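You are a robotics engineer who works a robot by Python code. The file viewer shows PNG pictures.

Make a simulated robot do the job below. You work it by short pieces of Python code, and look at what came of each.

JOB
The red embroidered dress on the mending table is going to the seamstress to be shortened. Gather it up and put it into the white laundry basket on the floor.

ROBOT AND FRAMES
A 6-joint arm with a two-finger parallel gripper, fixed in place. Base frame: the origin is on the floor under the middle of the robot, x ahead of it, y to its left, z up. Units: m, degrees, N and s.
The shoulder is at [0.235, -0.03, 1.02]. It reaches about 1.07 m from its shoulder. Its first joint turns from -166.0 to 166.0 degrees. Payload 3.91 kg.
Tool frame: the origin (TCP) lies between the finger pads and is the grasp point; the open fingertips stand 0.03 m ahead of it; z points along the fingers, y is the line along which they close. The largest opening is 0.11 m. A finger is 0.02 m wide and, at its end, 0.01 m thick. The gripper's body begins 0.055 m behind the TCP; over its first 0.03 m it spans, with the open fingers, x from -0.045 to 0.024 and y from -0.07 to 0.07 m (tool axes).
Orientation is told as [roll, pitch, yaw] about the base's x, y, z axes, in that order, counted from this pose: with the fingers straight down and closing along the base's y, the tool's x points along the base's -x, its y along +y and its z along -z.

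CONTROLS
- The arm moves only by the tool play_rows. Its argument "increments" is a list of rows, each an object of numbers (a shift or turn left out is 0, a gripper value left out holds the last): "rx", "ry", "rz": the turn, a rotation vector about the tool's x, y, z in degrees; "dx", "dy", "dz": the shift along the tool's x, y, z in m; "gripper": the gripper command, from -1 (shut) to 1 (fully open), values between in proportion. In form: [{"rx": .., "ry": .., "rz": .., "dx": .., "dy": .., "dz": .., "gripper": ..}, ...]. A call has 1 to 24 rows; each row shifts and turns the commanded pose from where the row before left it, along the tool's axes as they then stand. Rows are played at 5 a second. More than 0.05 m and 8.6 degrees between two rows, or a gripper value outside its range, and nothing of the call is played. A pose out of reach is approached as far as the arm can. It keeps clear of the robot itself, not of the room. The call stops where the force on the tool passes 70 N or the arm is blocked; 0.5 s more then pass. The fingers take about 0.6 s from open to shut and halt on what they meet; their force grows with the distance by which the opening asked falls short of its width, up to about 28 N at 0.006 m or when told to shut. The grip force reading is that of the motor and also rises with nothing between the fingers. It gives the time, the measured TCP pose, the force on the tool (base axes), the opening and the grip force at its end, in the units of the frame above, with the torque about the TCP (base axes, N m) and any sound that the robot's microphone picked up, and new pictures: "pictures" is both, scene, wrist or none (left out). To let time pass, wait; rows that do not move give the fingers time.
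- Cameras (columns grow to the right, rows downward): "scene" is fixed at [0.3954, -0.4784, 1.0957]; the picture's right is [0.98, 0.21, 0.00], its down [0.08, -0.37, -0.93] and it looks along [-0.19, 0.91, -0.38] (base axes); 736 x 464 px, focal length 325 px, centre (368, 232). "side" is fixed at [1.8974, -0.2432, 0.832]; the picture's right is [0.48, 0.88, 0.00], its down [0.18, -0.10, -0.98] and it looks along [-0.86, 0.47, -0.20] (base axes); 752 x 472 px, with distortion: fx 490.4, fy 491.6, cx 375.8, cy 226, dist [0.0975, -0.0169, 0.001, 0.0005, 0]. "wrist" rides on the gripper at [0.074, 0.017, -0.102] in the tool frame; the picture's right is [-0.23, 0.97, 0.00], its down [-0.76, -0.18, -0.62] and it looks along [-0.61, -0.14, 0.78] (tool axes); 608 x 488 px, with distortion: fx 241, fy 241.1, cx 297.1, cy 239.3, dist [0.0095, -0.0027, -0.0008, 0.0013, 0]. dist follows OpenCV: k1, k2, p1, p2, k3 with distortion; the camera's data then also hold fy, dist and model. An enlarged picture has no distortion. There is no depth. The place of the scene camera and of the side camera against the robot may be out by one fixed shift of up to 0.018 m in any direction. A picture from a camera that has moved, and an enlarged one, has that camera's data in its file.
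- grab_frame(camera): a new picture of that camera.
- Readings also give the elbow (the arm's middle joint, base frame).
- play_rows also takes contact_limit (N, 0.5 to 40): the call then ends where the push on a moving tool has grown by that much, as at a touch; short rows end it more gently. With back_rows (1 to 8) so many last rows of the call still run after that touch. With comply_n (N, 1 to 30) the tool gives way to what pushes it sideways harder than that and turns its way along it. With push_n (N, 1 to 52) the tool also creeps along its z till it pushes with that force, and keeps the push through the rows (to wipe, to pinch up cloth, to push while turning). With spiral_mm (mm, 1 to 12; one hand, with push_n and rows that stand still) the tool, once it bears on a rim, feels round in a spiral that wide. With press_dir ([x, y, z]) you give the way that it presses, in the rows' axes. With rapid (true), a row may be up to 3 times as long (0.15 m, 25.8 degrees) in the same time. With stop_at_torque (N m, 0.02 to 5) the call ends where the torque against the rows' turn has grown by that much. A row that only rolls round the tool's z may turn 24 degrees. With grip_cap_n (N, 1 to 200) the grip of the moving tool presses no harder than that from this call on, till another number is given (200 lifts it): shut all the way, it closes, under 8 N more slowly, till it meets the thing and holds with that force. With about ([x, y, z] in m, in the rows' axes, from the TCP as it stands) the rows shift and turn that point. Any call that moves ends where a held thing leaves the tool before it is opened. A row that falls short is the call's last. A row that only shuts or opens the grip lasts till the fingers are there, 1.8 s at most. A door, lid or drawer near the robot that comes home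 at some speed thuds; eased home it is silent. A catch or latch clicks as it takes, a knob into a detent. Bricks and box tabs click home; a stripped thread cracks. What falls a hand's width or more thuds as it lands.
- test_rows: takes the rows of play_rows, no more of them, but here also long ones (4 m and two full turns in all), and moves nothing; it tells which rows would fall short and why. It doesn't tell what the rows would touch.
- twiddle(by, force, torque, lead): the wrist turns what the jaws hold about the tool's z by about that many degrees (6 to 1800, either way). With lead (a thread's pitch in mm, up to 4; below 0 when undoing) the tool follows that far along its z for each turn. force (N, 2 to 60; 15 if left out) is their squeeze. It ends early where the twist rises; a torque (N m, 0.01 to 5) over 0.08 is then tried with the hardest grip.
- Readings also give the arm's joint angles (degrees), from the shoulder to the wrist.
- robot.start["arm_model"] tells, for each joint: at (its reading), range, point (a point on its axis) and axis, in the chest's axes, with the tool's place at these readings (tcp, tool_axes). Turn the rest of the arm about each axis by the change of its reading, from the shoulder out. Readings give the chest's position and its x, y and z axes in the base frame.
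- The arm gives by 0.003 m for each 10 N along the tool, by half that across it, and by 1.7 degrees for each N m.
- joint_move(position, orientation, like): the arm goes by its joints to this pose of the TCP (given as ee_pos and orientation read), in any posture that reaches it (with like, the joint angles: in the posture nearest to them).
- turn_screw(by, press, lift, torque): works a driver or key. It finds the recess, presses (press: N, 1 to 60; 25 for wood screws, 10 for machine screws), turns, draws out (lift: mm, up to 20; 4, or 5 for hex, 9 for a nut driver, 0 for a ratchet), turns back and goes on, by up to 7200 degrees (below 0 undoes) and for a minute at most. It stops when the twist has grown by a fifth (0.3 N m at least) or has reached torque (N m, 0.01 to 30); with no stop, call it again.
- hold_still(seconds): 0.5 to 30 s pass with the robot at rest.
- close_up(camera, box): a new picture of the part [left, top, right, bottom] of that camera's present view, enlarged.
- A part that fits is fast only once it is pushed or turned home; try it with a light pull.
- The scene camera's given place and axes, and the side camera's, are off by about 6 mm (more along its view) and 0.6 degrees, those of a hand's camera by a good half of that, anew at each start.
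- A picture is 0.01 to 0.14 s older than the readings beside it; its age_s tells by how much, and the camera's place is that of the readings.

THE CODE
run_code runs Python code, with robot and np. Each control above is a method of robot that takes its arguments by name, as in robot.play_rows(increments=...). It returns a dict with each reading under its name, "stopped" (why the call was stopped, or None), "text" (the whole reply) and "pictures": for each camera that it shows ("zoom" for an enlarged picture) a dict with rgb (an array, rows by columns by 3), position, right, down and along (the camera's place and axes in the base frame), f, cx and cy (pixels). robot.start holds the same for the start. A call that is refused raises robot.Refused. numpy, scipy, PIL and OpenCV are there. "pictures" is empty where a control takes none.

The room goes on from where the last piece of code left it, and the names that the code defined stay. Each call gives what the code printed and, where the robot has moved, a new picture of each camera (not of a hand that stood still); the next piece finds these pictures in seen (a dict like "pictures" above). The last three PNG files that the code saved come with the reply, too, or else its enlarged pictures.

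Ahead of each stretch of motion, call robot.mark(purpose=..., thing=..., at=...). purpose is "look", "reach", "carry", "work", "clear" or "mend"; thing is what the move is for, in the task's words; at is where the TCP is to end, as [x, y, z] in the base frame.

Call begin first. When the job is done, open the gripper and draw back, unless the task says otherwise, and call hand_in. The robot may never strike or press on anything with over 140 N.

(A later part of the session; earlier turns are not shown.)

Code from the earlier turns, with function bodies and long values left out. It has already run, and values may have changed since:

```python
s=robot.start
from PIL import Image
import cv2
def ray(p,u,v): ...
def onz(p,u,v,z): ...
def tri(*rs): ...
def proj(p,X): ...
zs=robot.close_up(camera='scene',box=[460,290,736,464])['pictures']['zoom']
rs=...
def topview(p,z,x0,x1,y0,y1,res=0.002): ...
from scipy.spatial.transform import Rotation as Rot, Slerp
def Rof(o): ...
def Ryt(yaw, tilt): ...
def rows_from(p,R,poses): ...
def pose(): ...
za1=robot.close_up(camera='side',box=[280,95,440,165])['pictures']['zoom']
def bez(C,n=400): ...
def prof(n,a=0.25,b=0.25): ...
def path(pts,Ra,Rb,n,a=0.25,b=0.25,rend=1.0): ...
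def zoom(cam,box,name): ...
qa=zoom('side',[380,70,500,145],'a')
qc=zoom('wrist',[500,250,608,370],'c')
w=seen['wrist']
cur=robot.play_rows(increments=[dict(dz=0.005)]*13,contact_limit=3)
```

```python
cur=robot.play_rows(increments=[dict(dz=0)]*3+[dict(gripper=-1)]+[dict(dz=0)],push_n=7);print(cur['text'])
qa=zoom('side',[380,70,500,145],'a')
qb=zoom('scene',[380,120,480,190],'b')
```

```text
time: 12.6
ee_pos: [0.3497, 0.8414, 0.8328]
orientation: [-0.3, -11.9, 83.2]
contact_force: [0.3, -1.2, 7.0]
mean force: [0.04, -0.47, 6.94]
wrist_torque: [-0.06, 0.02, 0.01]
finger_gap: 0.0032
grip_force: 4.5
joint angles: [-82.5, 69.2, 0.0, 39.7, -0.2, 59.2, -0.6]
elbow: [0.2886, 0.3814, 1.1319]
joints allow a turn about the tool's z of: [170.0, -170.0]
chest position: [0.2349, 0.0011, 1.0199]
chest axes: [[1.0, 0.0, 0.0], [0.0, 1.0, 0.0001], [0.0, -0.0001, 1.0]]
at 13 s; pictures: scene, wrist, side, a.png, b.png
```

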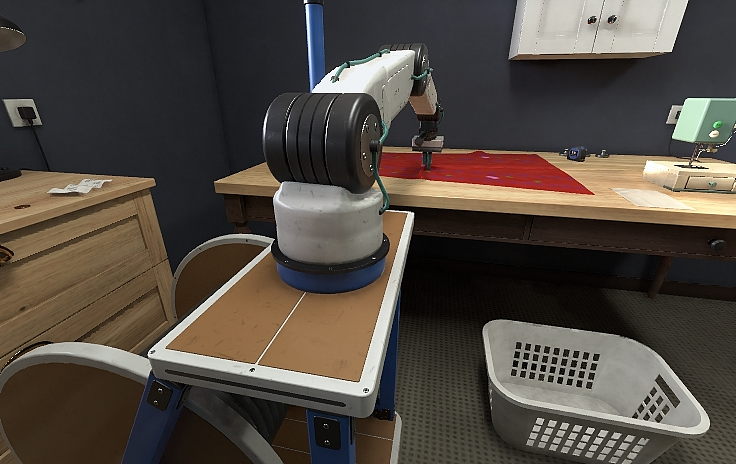

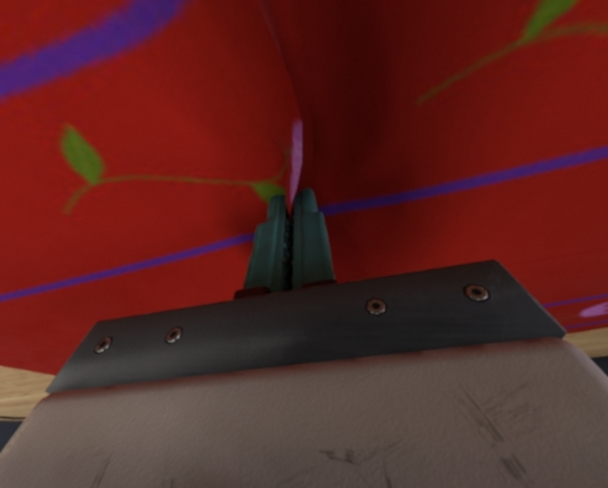

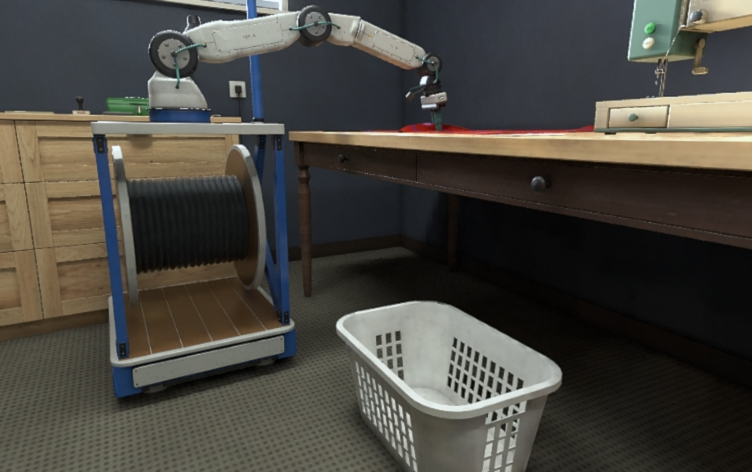

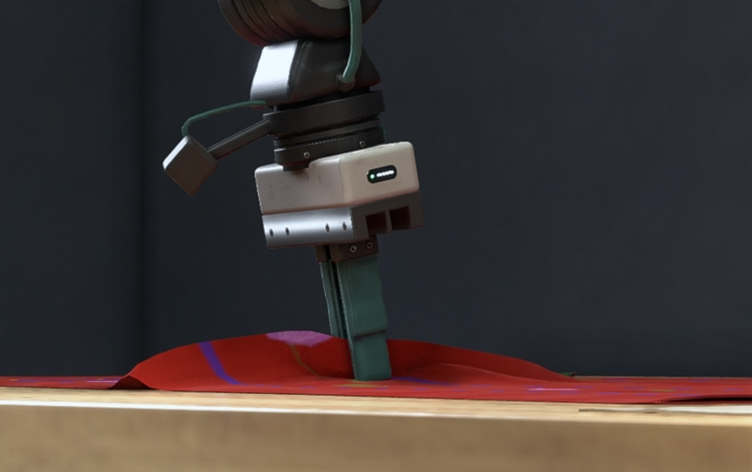

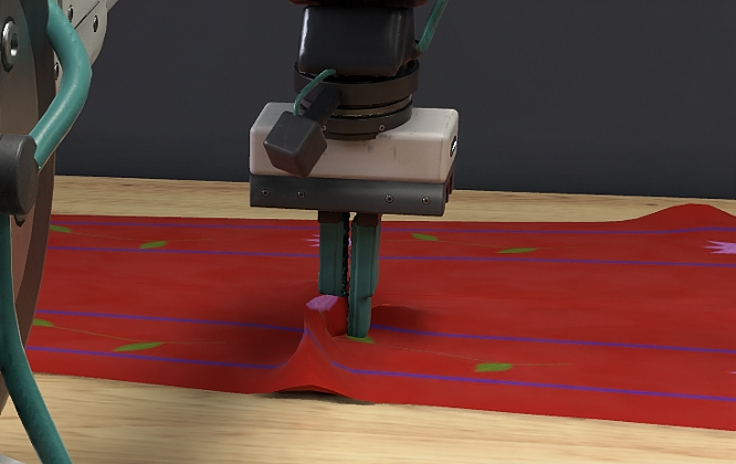

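```python
g=robot.grab_frame(camera='wrist');print(g['text'],list(g.keys()))
p,R=pose()
for T,t in (((0.40,0.62,1.40),12),((0.42,0.60,1.50),30),((0.42,0.60,1.60),45),((0.45,0.58,1.65),55),((0.45,0.58,1.70),60)):
    print(T,t,robot.test_rows(increments=rows_from(p,R,[((0.35,0.82,1.0),Ryt(83,15)),(T,Ryt(75,t))]))['text'])
```

```text
taken ['stopped', 'text', 'taken', 'pictures']
(0.4, 0.62, 1.4) 12 every row is in reach
(0.42, 0.6, 1.5) 30 every row is in reach
(0.42, 0.6, 1.6) 45 would fall short: row 2 (row 2: the arm is stretched; short by 0.051 m and 2.0 degrees; no clear posture reaches the last pose from here; it does with the tool turned by [29.0, -8.0, 0.0] degrees about the base axes)
(0.45, 0.58, 1.65) 55 would fall short: row 2 (row 2: the arm is stretched; short by 0.051 m and 3.0 degrees; no clear posture reaches the last pose from here; it does with the tool turned by [29.0, -8.0, 0.0] degrees about the base axes)
(0.45, 0.58, 1.7) 60 would fall short: row 2 (row 2: the arm is stretched; short by 0.108 m and 6.0 degrees; no clear posture reaches the last pose from here)
at 13 s; pictures: scene, wrist, side
```

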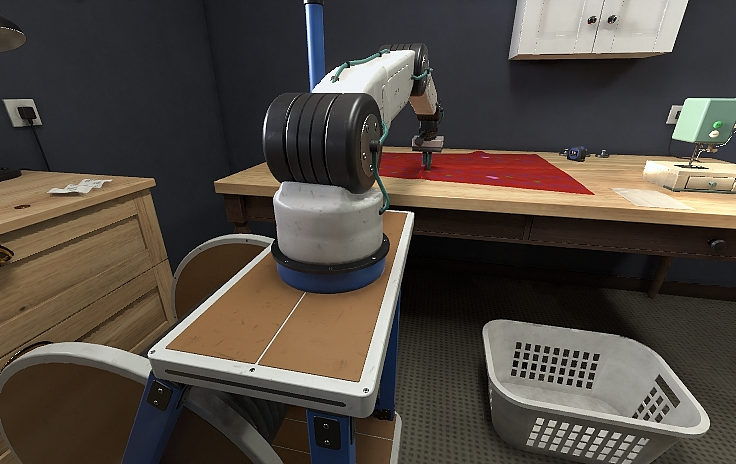

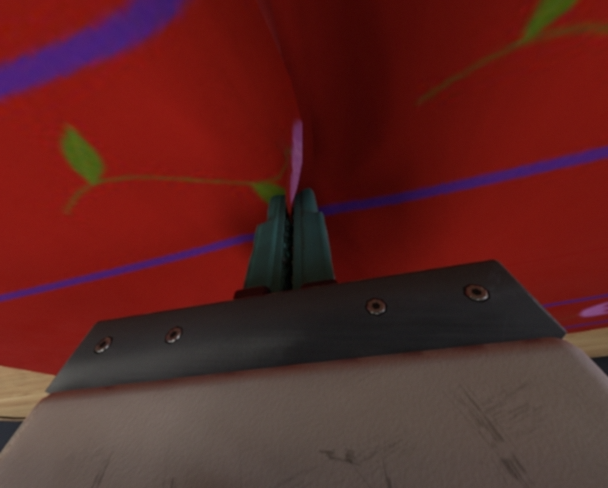

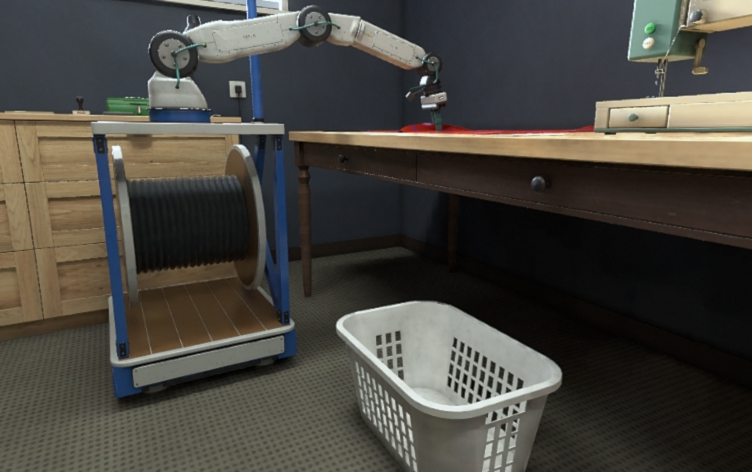

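```python
SH=np.array([0.235,-0.03,1.02])
def wd(ps): return np.array([np.linalg.norm(q[0]-0.205*q[1][:,2]-SH) for q in ps])
def lim(rows): return max(np.linalg.norm([r['dx'],r['dy'],r['dz']]) for r in rows),max(np.linalg.norm([r['rx'],r['ry'],r['rz']]) for r in rows)
p,R=pose()
T=np.array([0.45,0.58,1.60])
ps=path(bez([p,(0.35,0.84,1.15),(0.37,0.76,1.42),T]),R,Ryt(70.5,60),24,a=0.25,b=0.2)
rows=rows_from(p,R,ps)
for r in rows: r['gripper']=-1
print(wd(ps),lim(rows))
t=robot.test_rows(increments=rows)['text'];print(t)
if 'every row' in t and wd(ps).max()<0.845:
    robot.mark(purpose='carry',thing='red embroidered dress',at=T.tolist())
    cur=robot.play_rows(increments=rows);print(cur['text'])
```

```text
[0.8357 0.8328 0.8286 0.8237 0.8188 0.8146 0.8113 0.8089 0.8074 0.8067
 0.8067 0.8073 0.8084 0.8099 0.8118 0.814  0.8163 0.8186 0.821  0.8233
 0.8254 0.8269 0.8279 0.8282] (np.float64(0.04184006573199257), np.float64(2.4678697792509814))
every row is in reach
time: 17.8
ee_pos: [0.4512, 0.5764, 1.5971]
orientation: [0.4, -60.0, 69.9]
contact_force: [0.6, 0.1, -4.0]
wrist_torque: [-0.12, 0.02, 0.0]
finger_gap: 0.0027
grip_force: 3.5
joint angles: [-70.5, 11.5, 0.0, 46.0, -0.1, 62.5, 0.3]
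elbow: [0.2766, 0.0884, 1.4371]
joints allow a turn about the tool's z of: [170.0, -170.0]
chest position: [0.2351, 0.0013, 1.0199]
chest axes: [[1.0, 0.0, -0.0002], [0.0, 1.0, -0.0001], [0.0002, 0.0001, 1.0]]
at 18 s; pictures: scene, wrist, side
```

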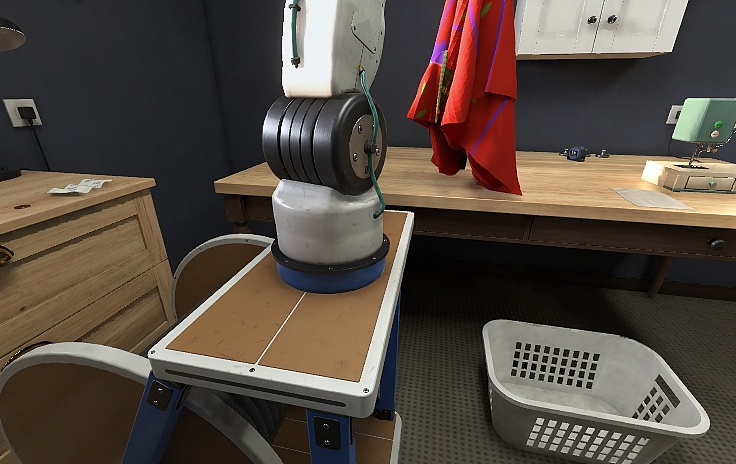

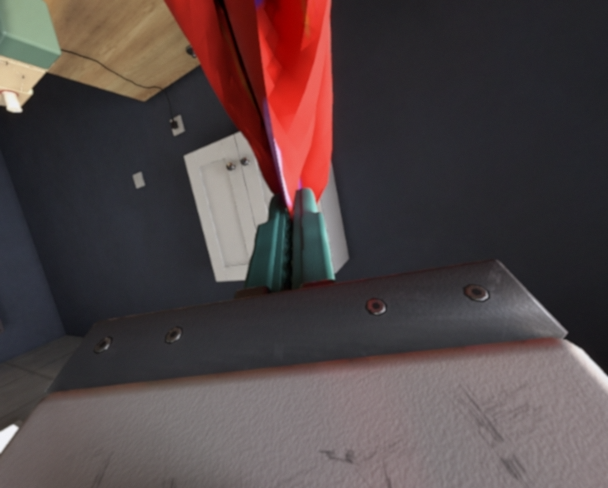

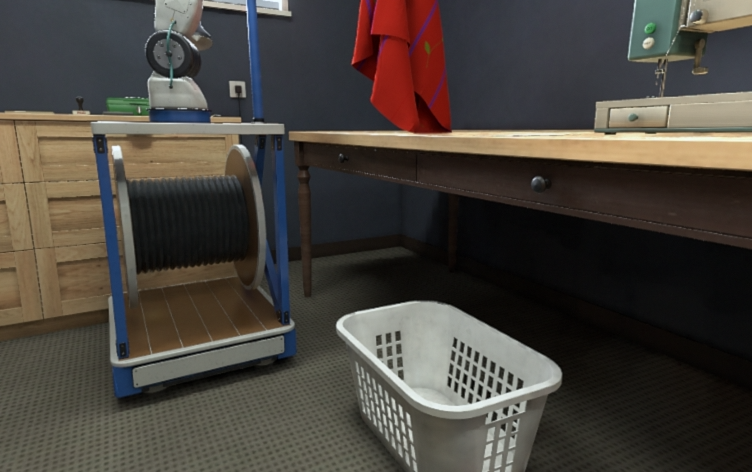

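```python
def fix(p):
    q=dict(p);q['position']=np.array(p['position'])+np.array([0,0,-0.018]);return q
sc2,sd2=fix(seen['scene']),seen['side']
print('tip',tri(ray(sc2,521,195),ray(sd2,451,131)),tri(ray(sc2,490,190),ray(sd2,412,131)))
p,R=pose()
for uv in ((407,117),(435,165),(455,175),(516,100),(521,195),(445,0),(514,0)):
    o,r=ray(sc2,*uv);print(uv,o+r*(p[1]-o[1])/r[1]-p)
n=np.array([-0.88,0.48,0])
for uv in ((352,62),(371,100),(412,131),(451,131),(445,60),(361,0),(438,0)):
    o,r=ray(sd2,*uv);X=o+r*((p-o)@n)/(r@n)-p;print(uv,X@np.array([0.48,0.88,0]),X[2])
print('knob',tri(ray(sc2,717,243),ray(sd2,539,184)))
for uv in ((610,188),(645,189),(692,209),(637,207)): print('paper',onz(sc2,*uv,0.80))
for uv in ((450,197),(600,207),(730,213)): print('edge',onz(sc2,*uv,0.80))
Q=np.array([onz(fix(zs),u,v,0.268)[:2] for u,v in rs],np.float32);print(cv2.minAreaRect(Q))
qa=zoom('side',[290,0,530,150],'a')
qb=zoom('scene',[310,0,640,208],'b')
qc=zoom('wrist',[220,140,370,260],'c')
```

```text
tip (array([0.6809, 0.6699, 0.7932]), [np.float64(0.014560314836873315), np.float64(0.014560314836873506)]) (array([0.5684, 0.6081, 0.8061]), [np.float64(0.0005356055639961396), np.float64(0.000535605563996442)])
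(407, 117) [-0.1587  0.     -0.5693]
(435, 165) [-0.0635  0.     -0.712 ]
(455, 175) [ 0.0009  0.     -0.741 ]
(516, 100) [ 0.1465  0.     -0.521 ]
(521, 195) [ 0.2053  0.     -0.7944]
(445, 0) [-0.0709  0.     -0.2742]
(514, 0) [ 0.1031  0.     -0.2828]
(352, 62) -0.10637611947916872 -0.5768404647158591
(371, 100) -0.04554975481418154 -0.6931980968287084
(412, 131) 0.09051366484239642 -0.7919077794645877
(451, 131) 0.21966152874685196 -0.7924212529660606
(445, 60) 0.19193197121653335 -0.5717560416105398
(361, 0) -0.0760340292230159 -0.3971243155201791
(438, 0) 0.16346253807001573 -0.39810313158143407
knob (array([1.172 , 0.5292, 0.7085]), [np.float64(0.00018606257457785133), np.float64(0.0001860625745778622)])
paper [0.9727 0.7425 0.8   ]
paper [1.0811 0.7521 0.8   ]
paper [1.0861 0.5341 0.8   ]
paper [0.9485 0.523  0.8   ]
edge [0.4407 0.5171 0.8   ]
edge [0.8477 0.5015 0.8   ]
edge [1.1607 0.5155 0.8   ]
((0.8986696004867554, 0.4708855450153351), (0.39542341232299805, 0.5786512494087219), 89.22112274169922)
at 22 s; pictures: a.png, b.png, c.png
```

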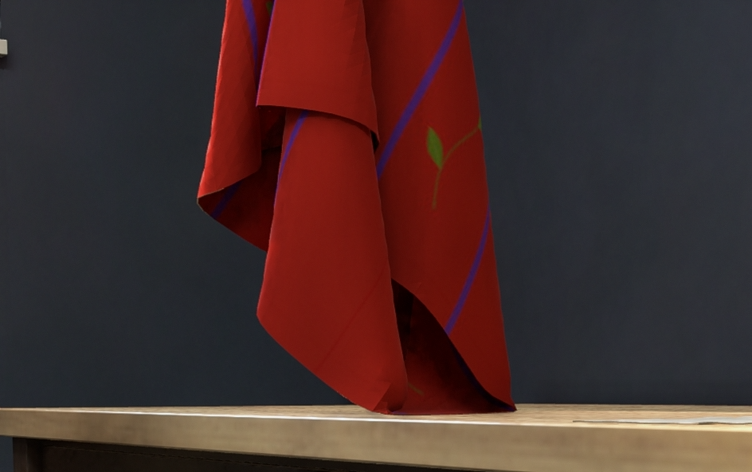

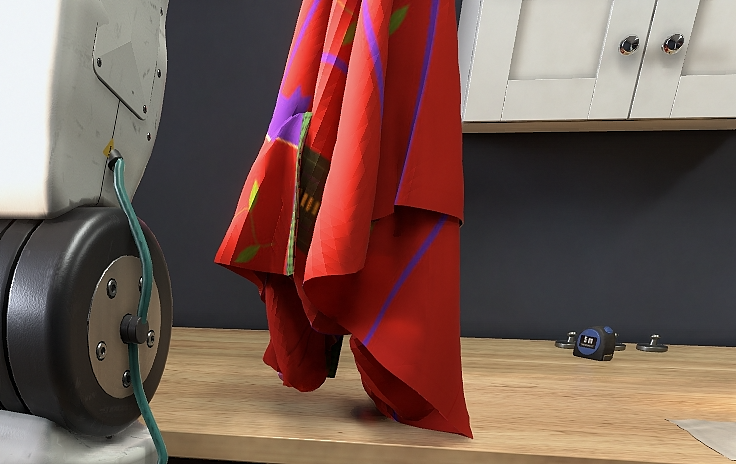

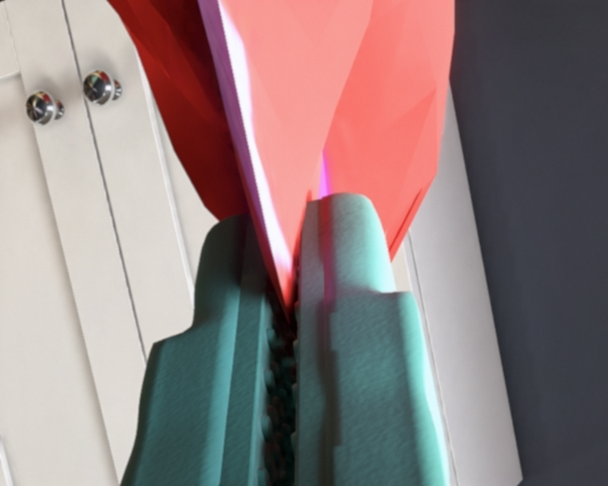

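```python
p,R=pose()
T=np.array([0.84,0.37,1.16])
ps=path(bez([p,(0.58,0.36,1.63),(0.78,0.22,1.58),(0.82,0.32,1.36),T]),R,Ryt(72,25),24,a=0.25,b=0.3)
rows=rows_from(p,R,ps)
print(np.array([q[0] for q in ps]))
print(wd(ps),lim(rows))
t=robot.test_rows(increments=rows)['text'];print(t)
if 'every row' in t and wd(ps).max()<0.845:
    robot.mark(purpose='carry',thing='red embroidered dress',at=T.tolist())
    cur=robot.play_rows(increments=rows);print(cur['text'])
```

```text
[[0.454  0.5718 1.5978]
 [0.4622 0.5584 1.5996]
 [0.4759 0.5374 1.6021]
 [0.4946 0.5105 1.6043]
 [0.5178 0.48   1.6052]
 [0.544  0.4486 1.6039]
 [0.572  0.4183 1.5998]
 [0.6013 0.3901 1.5923]
 [0.6316 0.3644 1.5806]
 [0.6623 0.3423 1.564 ]
 [0.6926 0.3246 1.5421]
 [0.7211 0.3124 1.5147]
 [0.7465 0.3059 1.4827]
 [0.7681 0.3048 1.4475]
 [0.786  0.308  1.4103]
 [0.8003 0.3144 1.3721]
 [0.8118 0.323  1.3332]
 [0.8208 0.333  1.2946]
 [0.8275 0.3432 1.258 ]
 [0.8325 0.3524 1.2252]
 [0.8359 0.3601 1.1978]
 [0.8382 0.3656 1.1772]
 [0.8396 0.3689 1.1644]
 [0.84   0.37   1.16  ]]
[0.8237 0.8224 0.8207 0.8193 0.8185 0.8186 0.8191 0.8197 0.8198 0.8189
 0.8162 0.8114 0.8046 0.7961 0.7868 0.7772 0.7678 0.7591 0.7516 0.7455
 0.7411 0.738  0.7363 0.7358] (np.float64(0.04139379814127435), np.float64(1.8231595372815108))
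every row is in reach
time: 28.5
ee_pos: [0.841, 0.3721, 1.16]
orientation: [-0.2, -25.5, 72.3]
contact_force: [-0.3, 0.5, -4.3]
wrist_torque: [-0.01, 0.0, 0.03]
finger_gap: 0.0027
grip_force: 4.2
joint angles: [-28.8, 26.7, 0.0, 74.1, 19.5, 61.4, -50.0]
elbow: [0.4379, 0.0799, 1.3892]
joints allow a turn about the tool's z of: [220.0, -120.0]
chest position: [0.2351, 0.0012, 1.0199]
chest axes: [[1.0, 0.0, -0.0002], [0.0, 1.0, -0.0001], [0.0002, 0.0001, 1.0]]
at 29 s; pictures: scene, wrist, side
```

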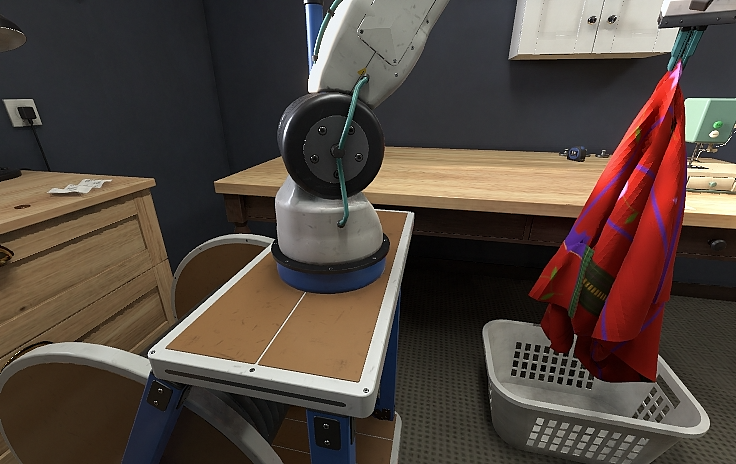

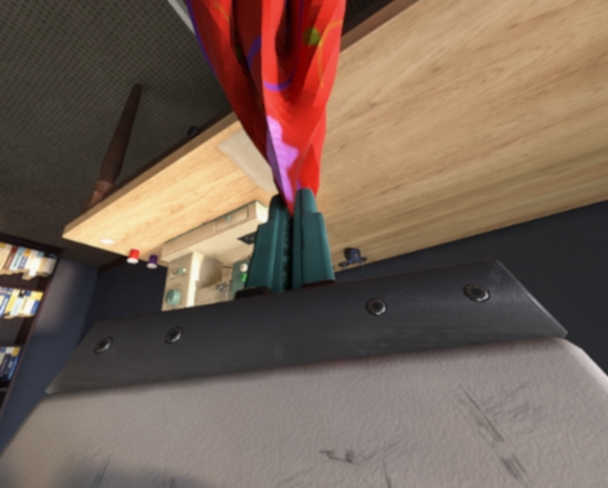

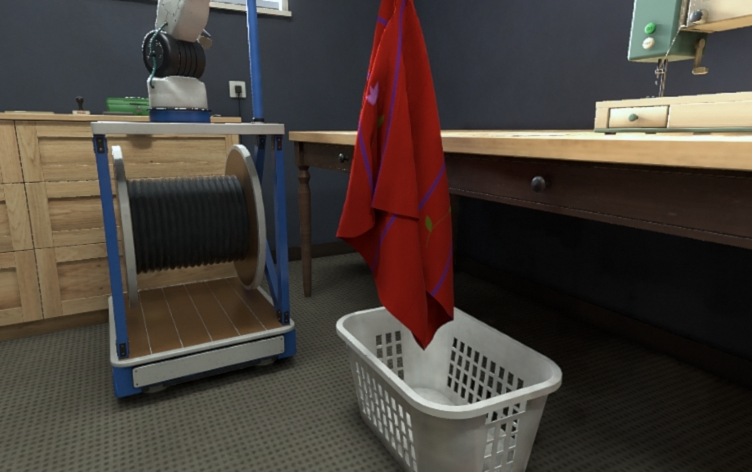

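```python
qa=zoom('side',[250,160,560,355],'a')
qb=fix(zoom('scene',[480,225,736,395],'b'))
sc2,sd2=fix(seen['scene']),seen['side']
print('left',tri(ray(sc2,529,296),ray(sd2,337,236)),tri(ray(sc2,570,318),ray(sd2,337,236)))
print('tip',tri(ray(sc2,610,381),ray(sd2,424,349)),tri(ray(sc2,656,381),ray(sd2,424,349)))
print('right',tri(ray(sc2,656,381),ray(sd2,454,318)),tri(ray(sc2,610,381),ray(sd2,454,318)))
print('flap',tri(ray(sc2,670,299),ray(sd2,418,218)),tri(ray(sc2,595,338),ray(sd2,379,302)))
```

```text
left (array([0.6644, 0.3221, 0.5542]), [np.float64(0.03764204830811795), np.float64(0.03764204830811794)]) (array([0.7496, 0.2742, 0.5572]), [np.float64(0.0165604880902312), np.float64(0.016560488090231085)])
tip (array([0.9601, 0.4012, 0.2855]), [np.float64(0.00041640990820381263), np.float64(0.000416409908203806)]) (array([1.0413, 0.352 , 0.3405]), [np.float64(0.009699906810499254), np.float64(0.009699906810499216)])
right (array([1.0527, 0.3925, 0.3685]), [np.float64(0.03825052081178689), np.float64(0.038250520811786946)]) (array([0.9718, 0.4445, 0.3169]), [np.float64(0.0530560713809494), np.float64(0.0530560713809495)])
flap (array([0.9913, 0.3547, 0.6195]), [np.float64(0.004717974515595652), np.float64(0.004717974515595543)]) (array([0.8685, 0.3487, 0.423 ]), [np.float64(0.040208095229937624), np.float64(0.04020809522993765)])
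at 31 s; pictures: a.png, b.png
```

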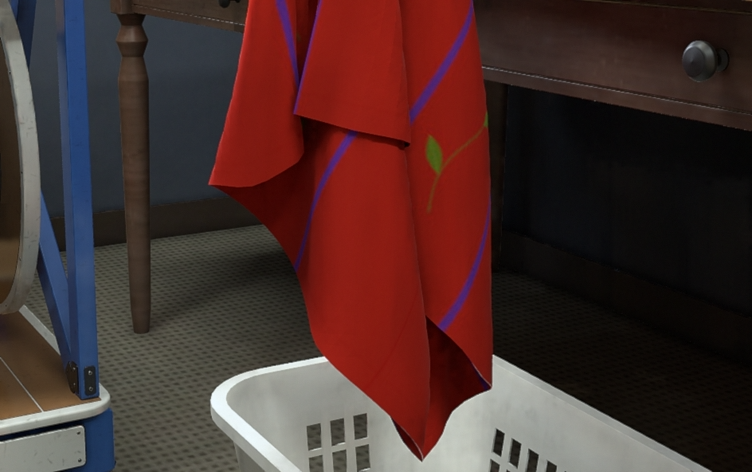

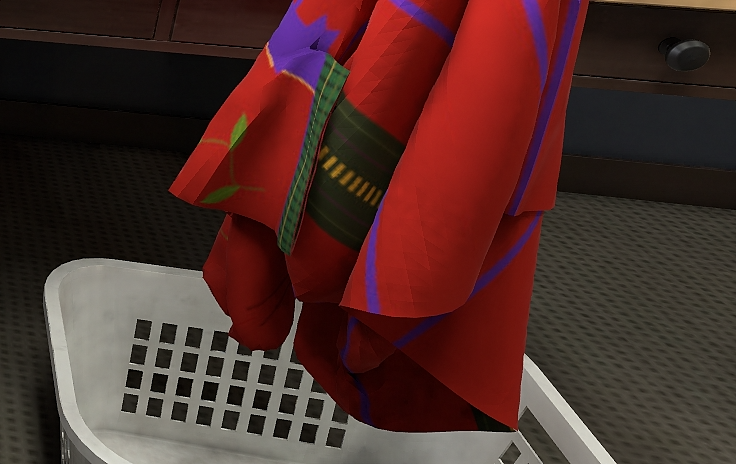

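```python
p,R=pose()
T=np.array([0.89,0.43,0.78])
ps=path(bez([p,(0.875,0.425,1.12),(0.89,0.43,1.02),T]),R,Ryt(72,30),16,a=0.3,b=0.3)
rows=rows_from(p,R,ps)
print(wd(ps),lim(rows))
t=robot.test_rows(increments=rows)['text'];print(t)
for E,y,ti in (((0.84,0.45,0.36),60,38),((0.83,0.45,0.33),58,40),((0.82,0.45,0.31),55,38),((0.80,0.45,0.29),55,35)):
    print(E,wd([(np.array(E),Ryt(y,ti))]),robot.test_rows(increments=rows_from(p,R,[ps[-1],(E,Ryt(y,ti))]))['text'])
if 'every row' in t and wd(ps).max()<0.845:
    robot.mark(purpose='carry',thing='red embroidered dress',at=T.tolist())
    cur=robot.play_rows(increments=rows);print(cur['text'])
```

```text
[0.7379 0.7427 0.7471 0.7485 0.7464 0.7426 0.7381 0.7336 0.7296 0.7262
 0.7238 0.7225 0.7222 0.7228 0.7235 0.7238] (np.float64(0.0318991943644881), np.float64(0.35949540988407236))
every row is in reach
(0.84, 0.45, 0.36) [0.8243] every row is in reach
(0.83, 0.45, 0.33) [0.8339] every row is in reach
(0.82, 0.45, 0.31) [0.8399] every row is in reach
(0.8, 0.45, 0.29) [0.843] every row is in reach
time: 34.5
ee_pos: [0.8891, 0.4266, 0.7803]
orientation: [0.0, -29.6, 71.9]
contact_force: [0.1, -0.2, -5.1]
wrist_torque: [-0.05, -0.02, 0.02]
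finger_gap: 0.0027
grip_force: 4.2
joint angles: [-30.1, 56.0, 0.0, 77.7, 41.4, 29.9, -75.4]
elbow: [0.5653, 0.157, 1.2273]
joints allow a turn about the tool's z of: [240.0, -90.0]
chest position: [0.2351, 0.0013, 1.0199]
chest axes: [[1.0, 0.0, -0.0002], [0.0, 1.0, -0.0002], [0.0002, 0.0002, 1.0]]
at 35 s; pictures: scene, wrist, side
```

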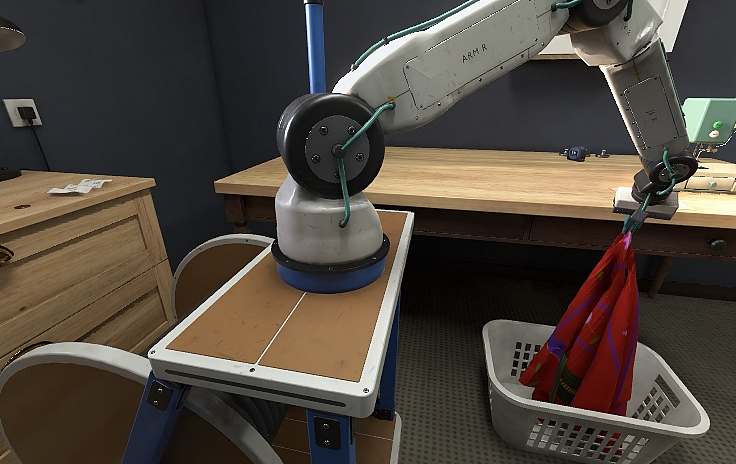

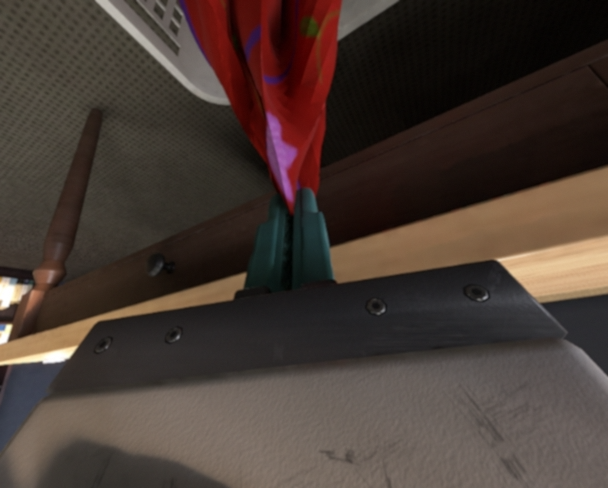

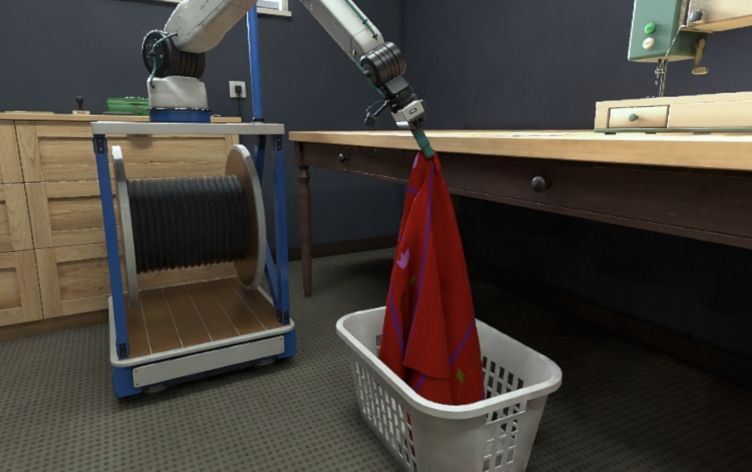

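```python
from scipy.optimize import least_squares
am=s['arm_model'];CH=np.array(s['chest position'])
def fk(q):
    M=np.eye(3);t=np.zeros(3);pts=[]
    for i in range(7):
        a=np.array(am['axis'][i]);c=np.array(am['point'][i]);pts.append(M@c+t+CH)
        if np.linalg.norm(a)<.5: continue
        Q=Rot.from_rotvec(a/np.linalg.norm(a)*(q[i]-am['at'][i]),degrees=True).as_matrix()
        t=t+M@(c-Q@c);M=M@Q
    return M@np.array(am['tcp'])+t+CH,M@np.array(am['tool_axes']).T,np.array(pts)
def ik(p,R,q0):
    def f(q):
        a,B,_=fk(q);return np.r_[a-p,0.2*Rot.from_matrix(B@R.T).as_rotvec(),1e-3*q[2]]
    return least_squares(f,q0).x
p,R=pose()
for E,y,ti in (((0.82,0.45,0.35),68,28),((0.81,0.45,0.34),70,28),((0.83,0.45,0.33),58,40)):
    ps=path(bez([p,(0.90,0.43,0.62),(0.89,0.46,0.48),E]),R,Ryt(y,ti),18,a=0.3,b=0.3)
    q=np.array(cur['joint angles'],float);print(E,wd(ps).max())
    for i,a in enumerate(ps):
        q=ik(a[0],a[1],q)
        if i%3==2: print(a[0],q.round(0),fk(q)[2][5],fk(q)[2][3])
```

```text
(0.82, 0.45, 0.35) 0.8325612217986292
[0.8913 0.4279 0.7417] [-30.  60.  -0.  76.  44.  28. -78.] [0.8594 0.3323 0.9202] [0.5748 0.1676 1.2002]
[0.8926 0.434  0.6534] [-31.  69.   0.  71.  48.  25. -82.] [0.8597 0.3397 0.8324] [0.5937 0.1827 1.1344]
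[0.8857 0.4428 0.5598] [-32.  80.  -0.  63.  52.  22. -85.] [0.8519 0.35   0.7395] [0.6017 0.1963 1.0563]
[0.8672 0.4501 0.4678] [-33.  91.   0.  54.  55.  20. -86.] [0.8325 0.3588 0.648 ] [0.5953 0.2049 0.9745]
[0.8372 0.4518 0.3847] [-35. 101.  -0.  46.  58.  18. -87.] [0.8015 0.3619 0.5654] [0.5765 0.2067 0.8999]
[0.82 0.45 0.35] [-35. 105.  -0.  42.  60.  17. -88.] [0.784  0.3608 0.531 ] [0.5651 0.2054 0.8695]
(0.81, 0.45, 0.34) 0.8334326900062914
[0.8914 0.428  0.7406] [-30.  60.  -0.  76.  44.  28. -78.] [0.8598 0.3322 0.9191] [0.5752 0.1677 1.1993]
[0.8923 0.4343 0.6498] [-31.  70.  -0.  70.  49.  25. -83.] [0.8604 0.3397 0.8289] [0.5946 0.183  1.1311]
[0.8838 0.4432 0.5537] [-32.  80.  -0.  62.  53.  23. -86.] [0.8516 0.3499 0.7334] [0.6021 0.1966 1.0509]
[0.8623 0.4504 0.4596] [-33.  91.  -0.  53.  56.  20. -88.] [0.8298 0.3583 0.6398] [0.5943 0.205  0.9679]
[0.8286 0.4517 0.3751] [-35. 102.   0.  45.  59.  18. -90.] [0.7958 0.3608 0.5559] [0.574  0.2066 0.893 ]
[0.81 0.45 0.34] [-36. 106.  -0.  42.  61.  18. -91.] [0.7771 0.3596 0.521 ] [0.5618 0.2053 0.8622]
(0.83, 0.45, 0.33) 0.8339435429978811
[0.8914 0.428  0.7402] [-30.  60.   0.  77.  47.  27. -80.] [0.8567 0.3299 0.9169] [0.5747 0.1672 1.2008]
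[0.8927 0.4343 0.6487] [-30.  69.  -0.  73.  61.  22. -92.] [0.8504 0.3323 0.8215] [0.5941 0.1819 1.1348]
[0.8862 0.4433 0.5516] [ -31.   80.   -0.   66.   79.   18. -107.] [0.8358 0.3377 0.72  ] [0.6025 0.1953 1.0545]
[0.8696 0.4504 0.4556] [ -33.   92.   -0.   58.   98.   17. -123.] [0.811  0.3418 0.6193] [0.5955 0.203  0.967 ]
[0.8441 0.4517 0.3676] [ -34.  103.    0.   47.  114.   17. -134.] [0.7777 0.3408 0.5267] [0.5728 0.2012 0.8804]
[0.83 0.45 0.33] [ -35.  109.    0.   41.  119.   17. -138.] [0.7602 0.3383 0.487 ] [0.5571 0.1963 0.8409]
at 35 s; pictures: none, as the robot has not moved
```

```python
p,R=pose()
E=np.array([0.82,0.455,0.35])
ps=path(bez([p,(0.90,0.435,0.62),(0.89,0.465,0.48),E]),R,Ryt(68,28),16,a=0.3,b=0.3)
rows=rows_from(p,R,ps)
t=robot.test_rows(increments=rows)['text'];print(t,wd(ps).max(),lim(rows))
if 'every row' in t:
    robot.mark(purpose='carry',thing='red embroidered dress',at=E.tolist())
    cur=robot.play_rows(increments=rows);print(cur['text'])
    qa=zoom('side',[290,250,600,445],'a')
    qb=zoom('scene',[460,290,736,464],'b')
```

```text
every row is in reach 0.8349196672816973 (np.float64(0.0353551086840788), np.float64(0.3361397787287121))
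time: 39.9
ee_pos: [0.8207, 0.4561, 0.3496]
orientation: [-0.1, -28.1, 67.9]
contact_force: [0.1, 0.5, -0.3]
wrist_torque: [-0.01, 0.01, 0.0]
finger_gap: 0.0027
grip_force: 4.1
joint angles: [-35.9, 105.6, 0.0, 40.5, 57.5, 17.2, -85.1]
elbow: [0.5609, 0.2041, 0.8619]
joints allow a turn about the tool's z of: [250.0, -90.0]
chest position: [0.235, 0.0012, 1.0199]
chest axes: [[1.0, 0.0, -0.0001], [0.0, 1.0, -0.0001], [0.0001, 0.0001, 1.0]]
at 41 s; pictures: scene, wrist, side, a.png, b.png
```

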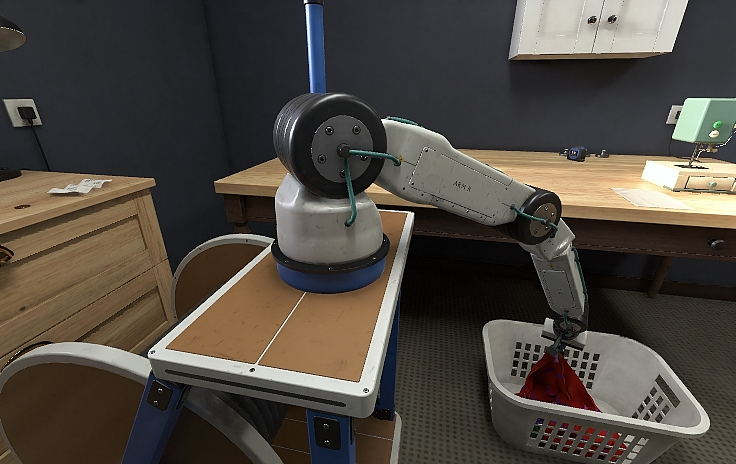

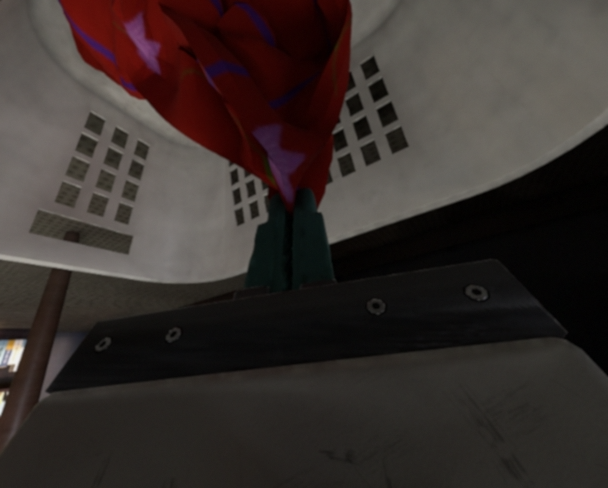

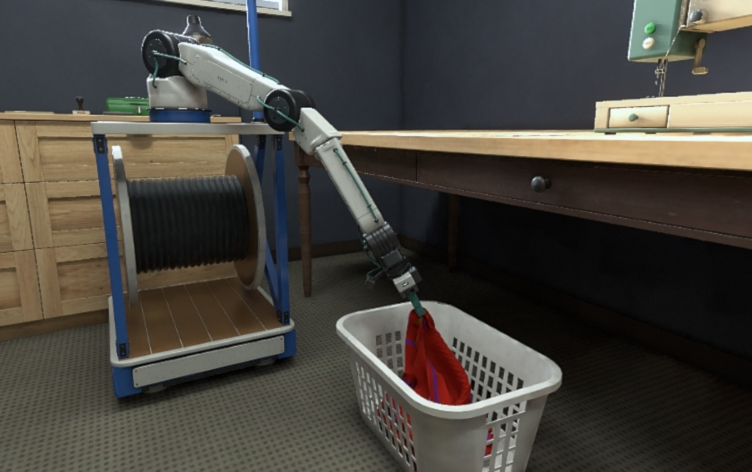

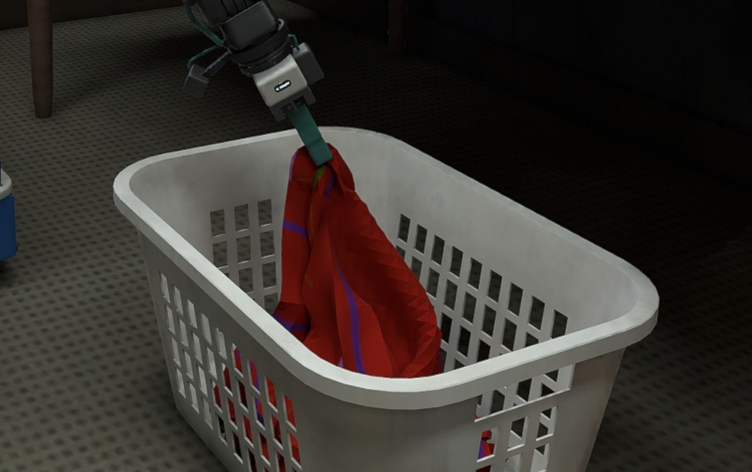

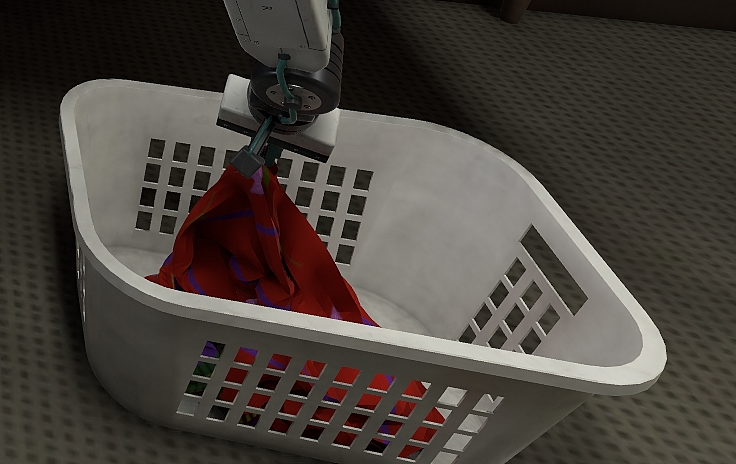

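```python
p,R=pose()
E=np.array([0.76,0.35,0.66])
ps=path(bez([p,p-0.12*R[:,2],E]),R,Ryt(55,8),12,a=0.3,b=0.3)
rows=[dict(gripper=1)]+rows_from(p,R,ps)
t=robot.test_rows(increments=rows)['text'];print(t,wd(ps).max(),lim(rows[1:]))
if 'every row' in t:
    robot.mark(purpose='clear',thing='red embroidered dress',at=E.tolist())
    cur=robot.play_rows(increments=rows);print(cur['text'])
    qa=zoom('side',[310,280,610,468],'a')
    qb=zoom('scene',[460,290,736,464],'b')
    qc=zoom('scene',[360,120,660,240],'c')
```

```text
every row is in reach 0.829771738741146 (np.float64(0.03545617206766953), np.float64(2.529149488976825))
time: 44.5
ee_pos: [0.7603, 0.3486, 0.6618]
orientation: [0.1, -8.1, 55.0]
contact_force: [-0.2, -0.6, 0.4]
wrist_torque: [0.02, 0.01, -0.02]
finger_gap: 0.11
grip_force: 0.0
joint angles: [-34.9, 56.2, 0.0, 95.6, 8.1, 20.8, -27.5]
elbow: [0.5449, 0.1868, 1.2248]
joints allow a turn about the tool's z of: [200.0, -140.0]
chest position: [0.235, 0.0012, 1.0199]
chest axes: [[1.0, 0.0, -0.0001], [0.0, 1.0, -0.0001], [0.0001, 0.0001, 1.0]]
at 44 s; pictures: scene, wrist, side, a.png, b.png, c.png
```

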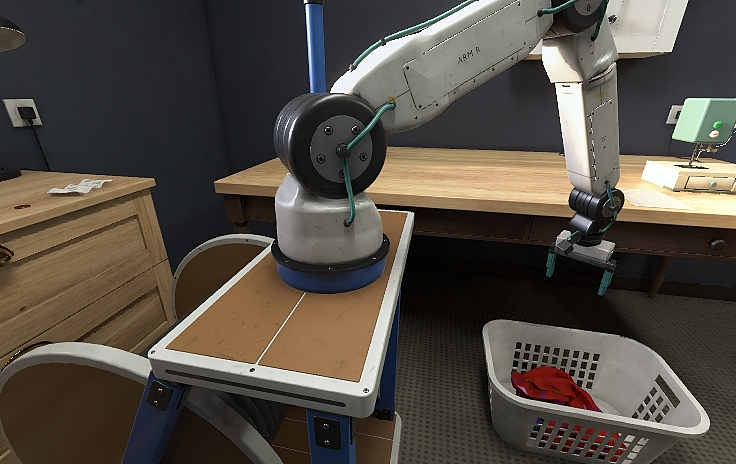

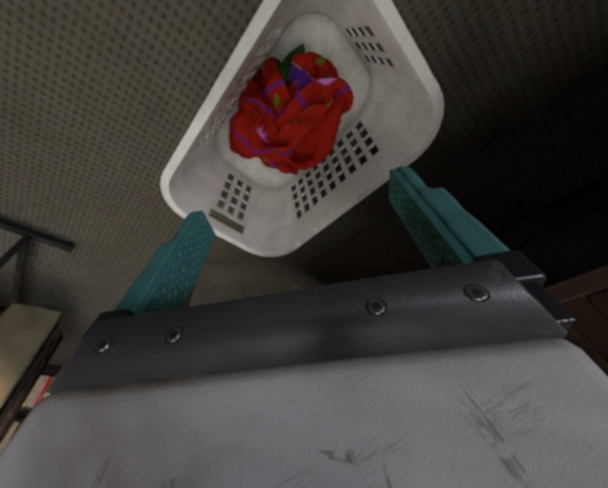

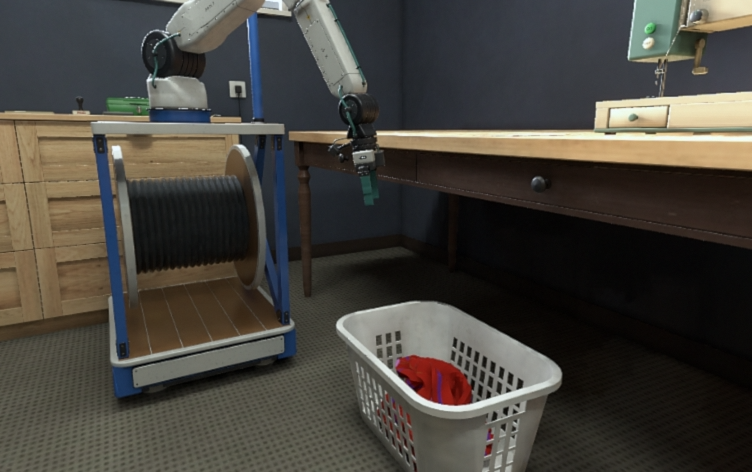

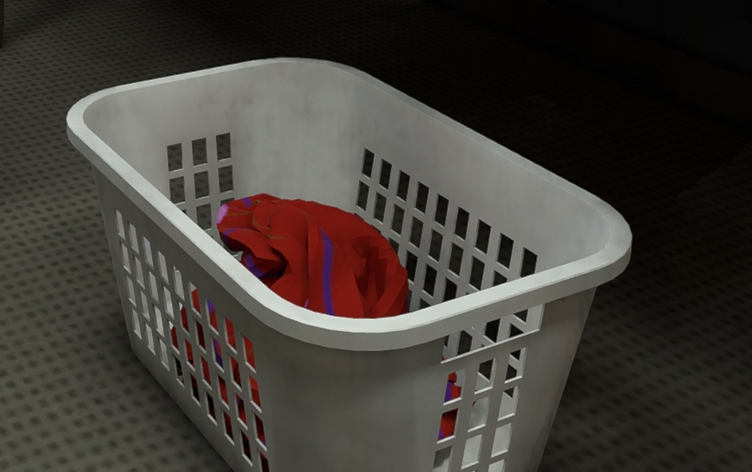

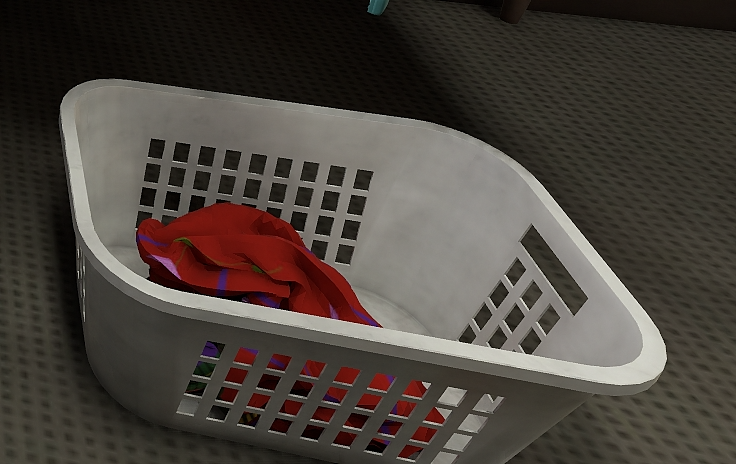

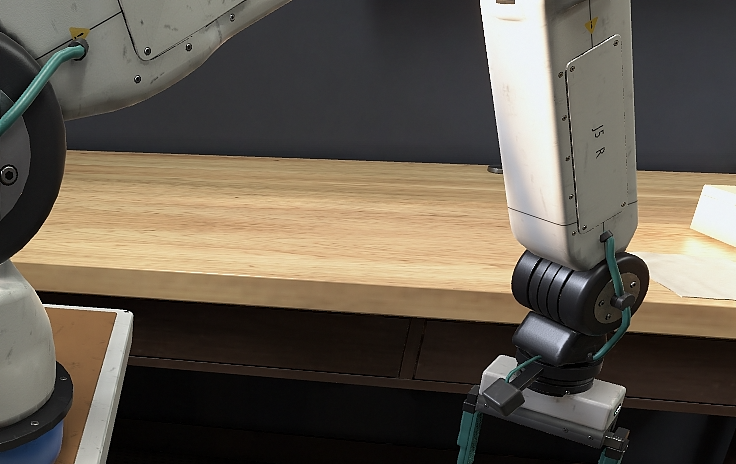

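Request:
hand_in()

```text
Handed in.
```

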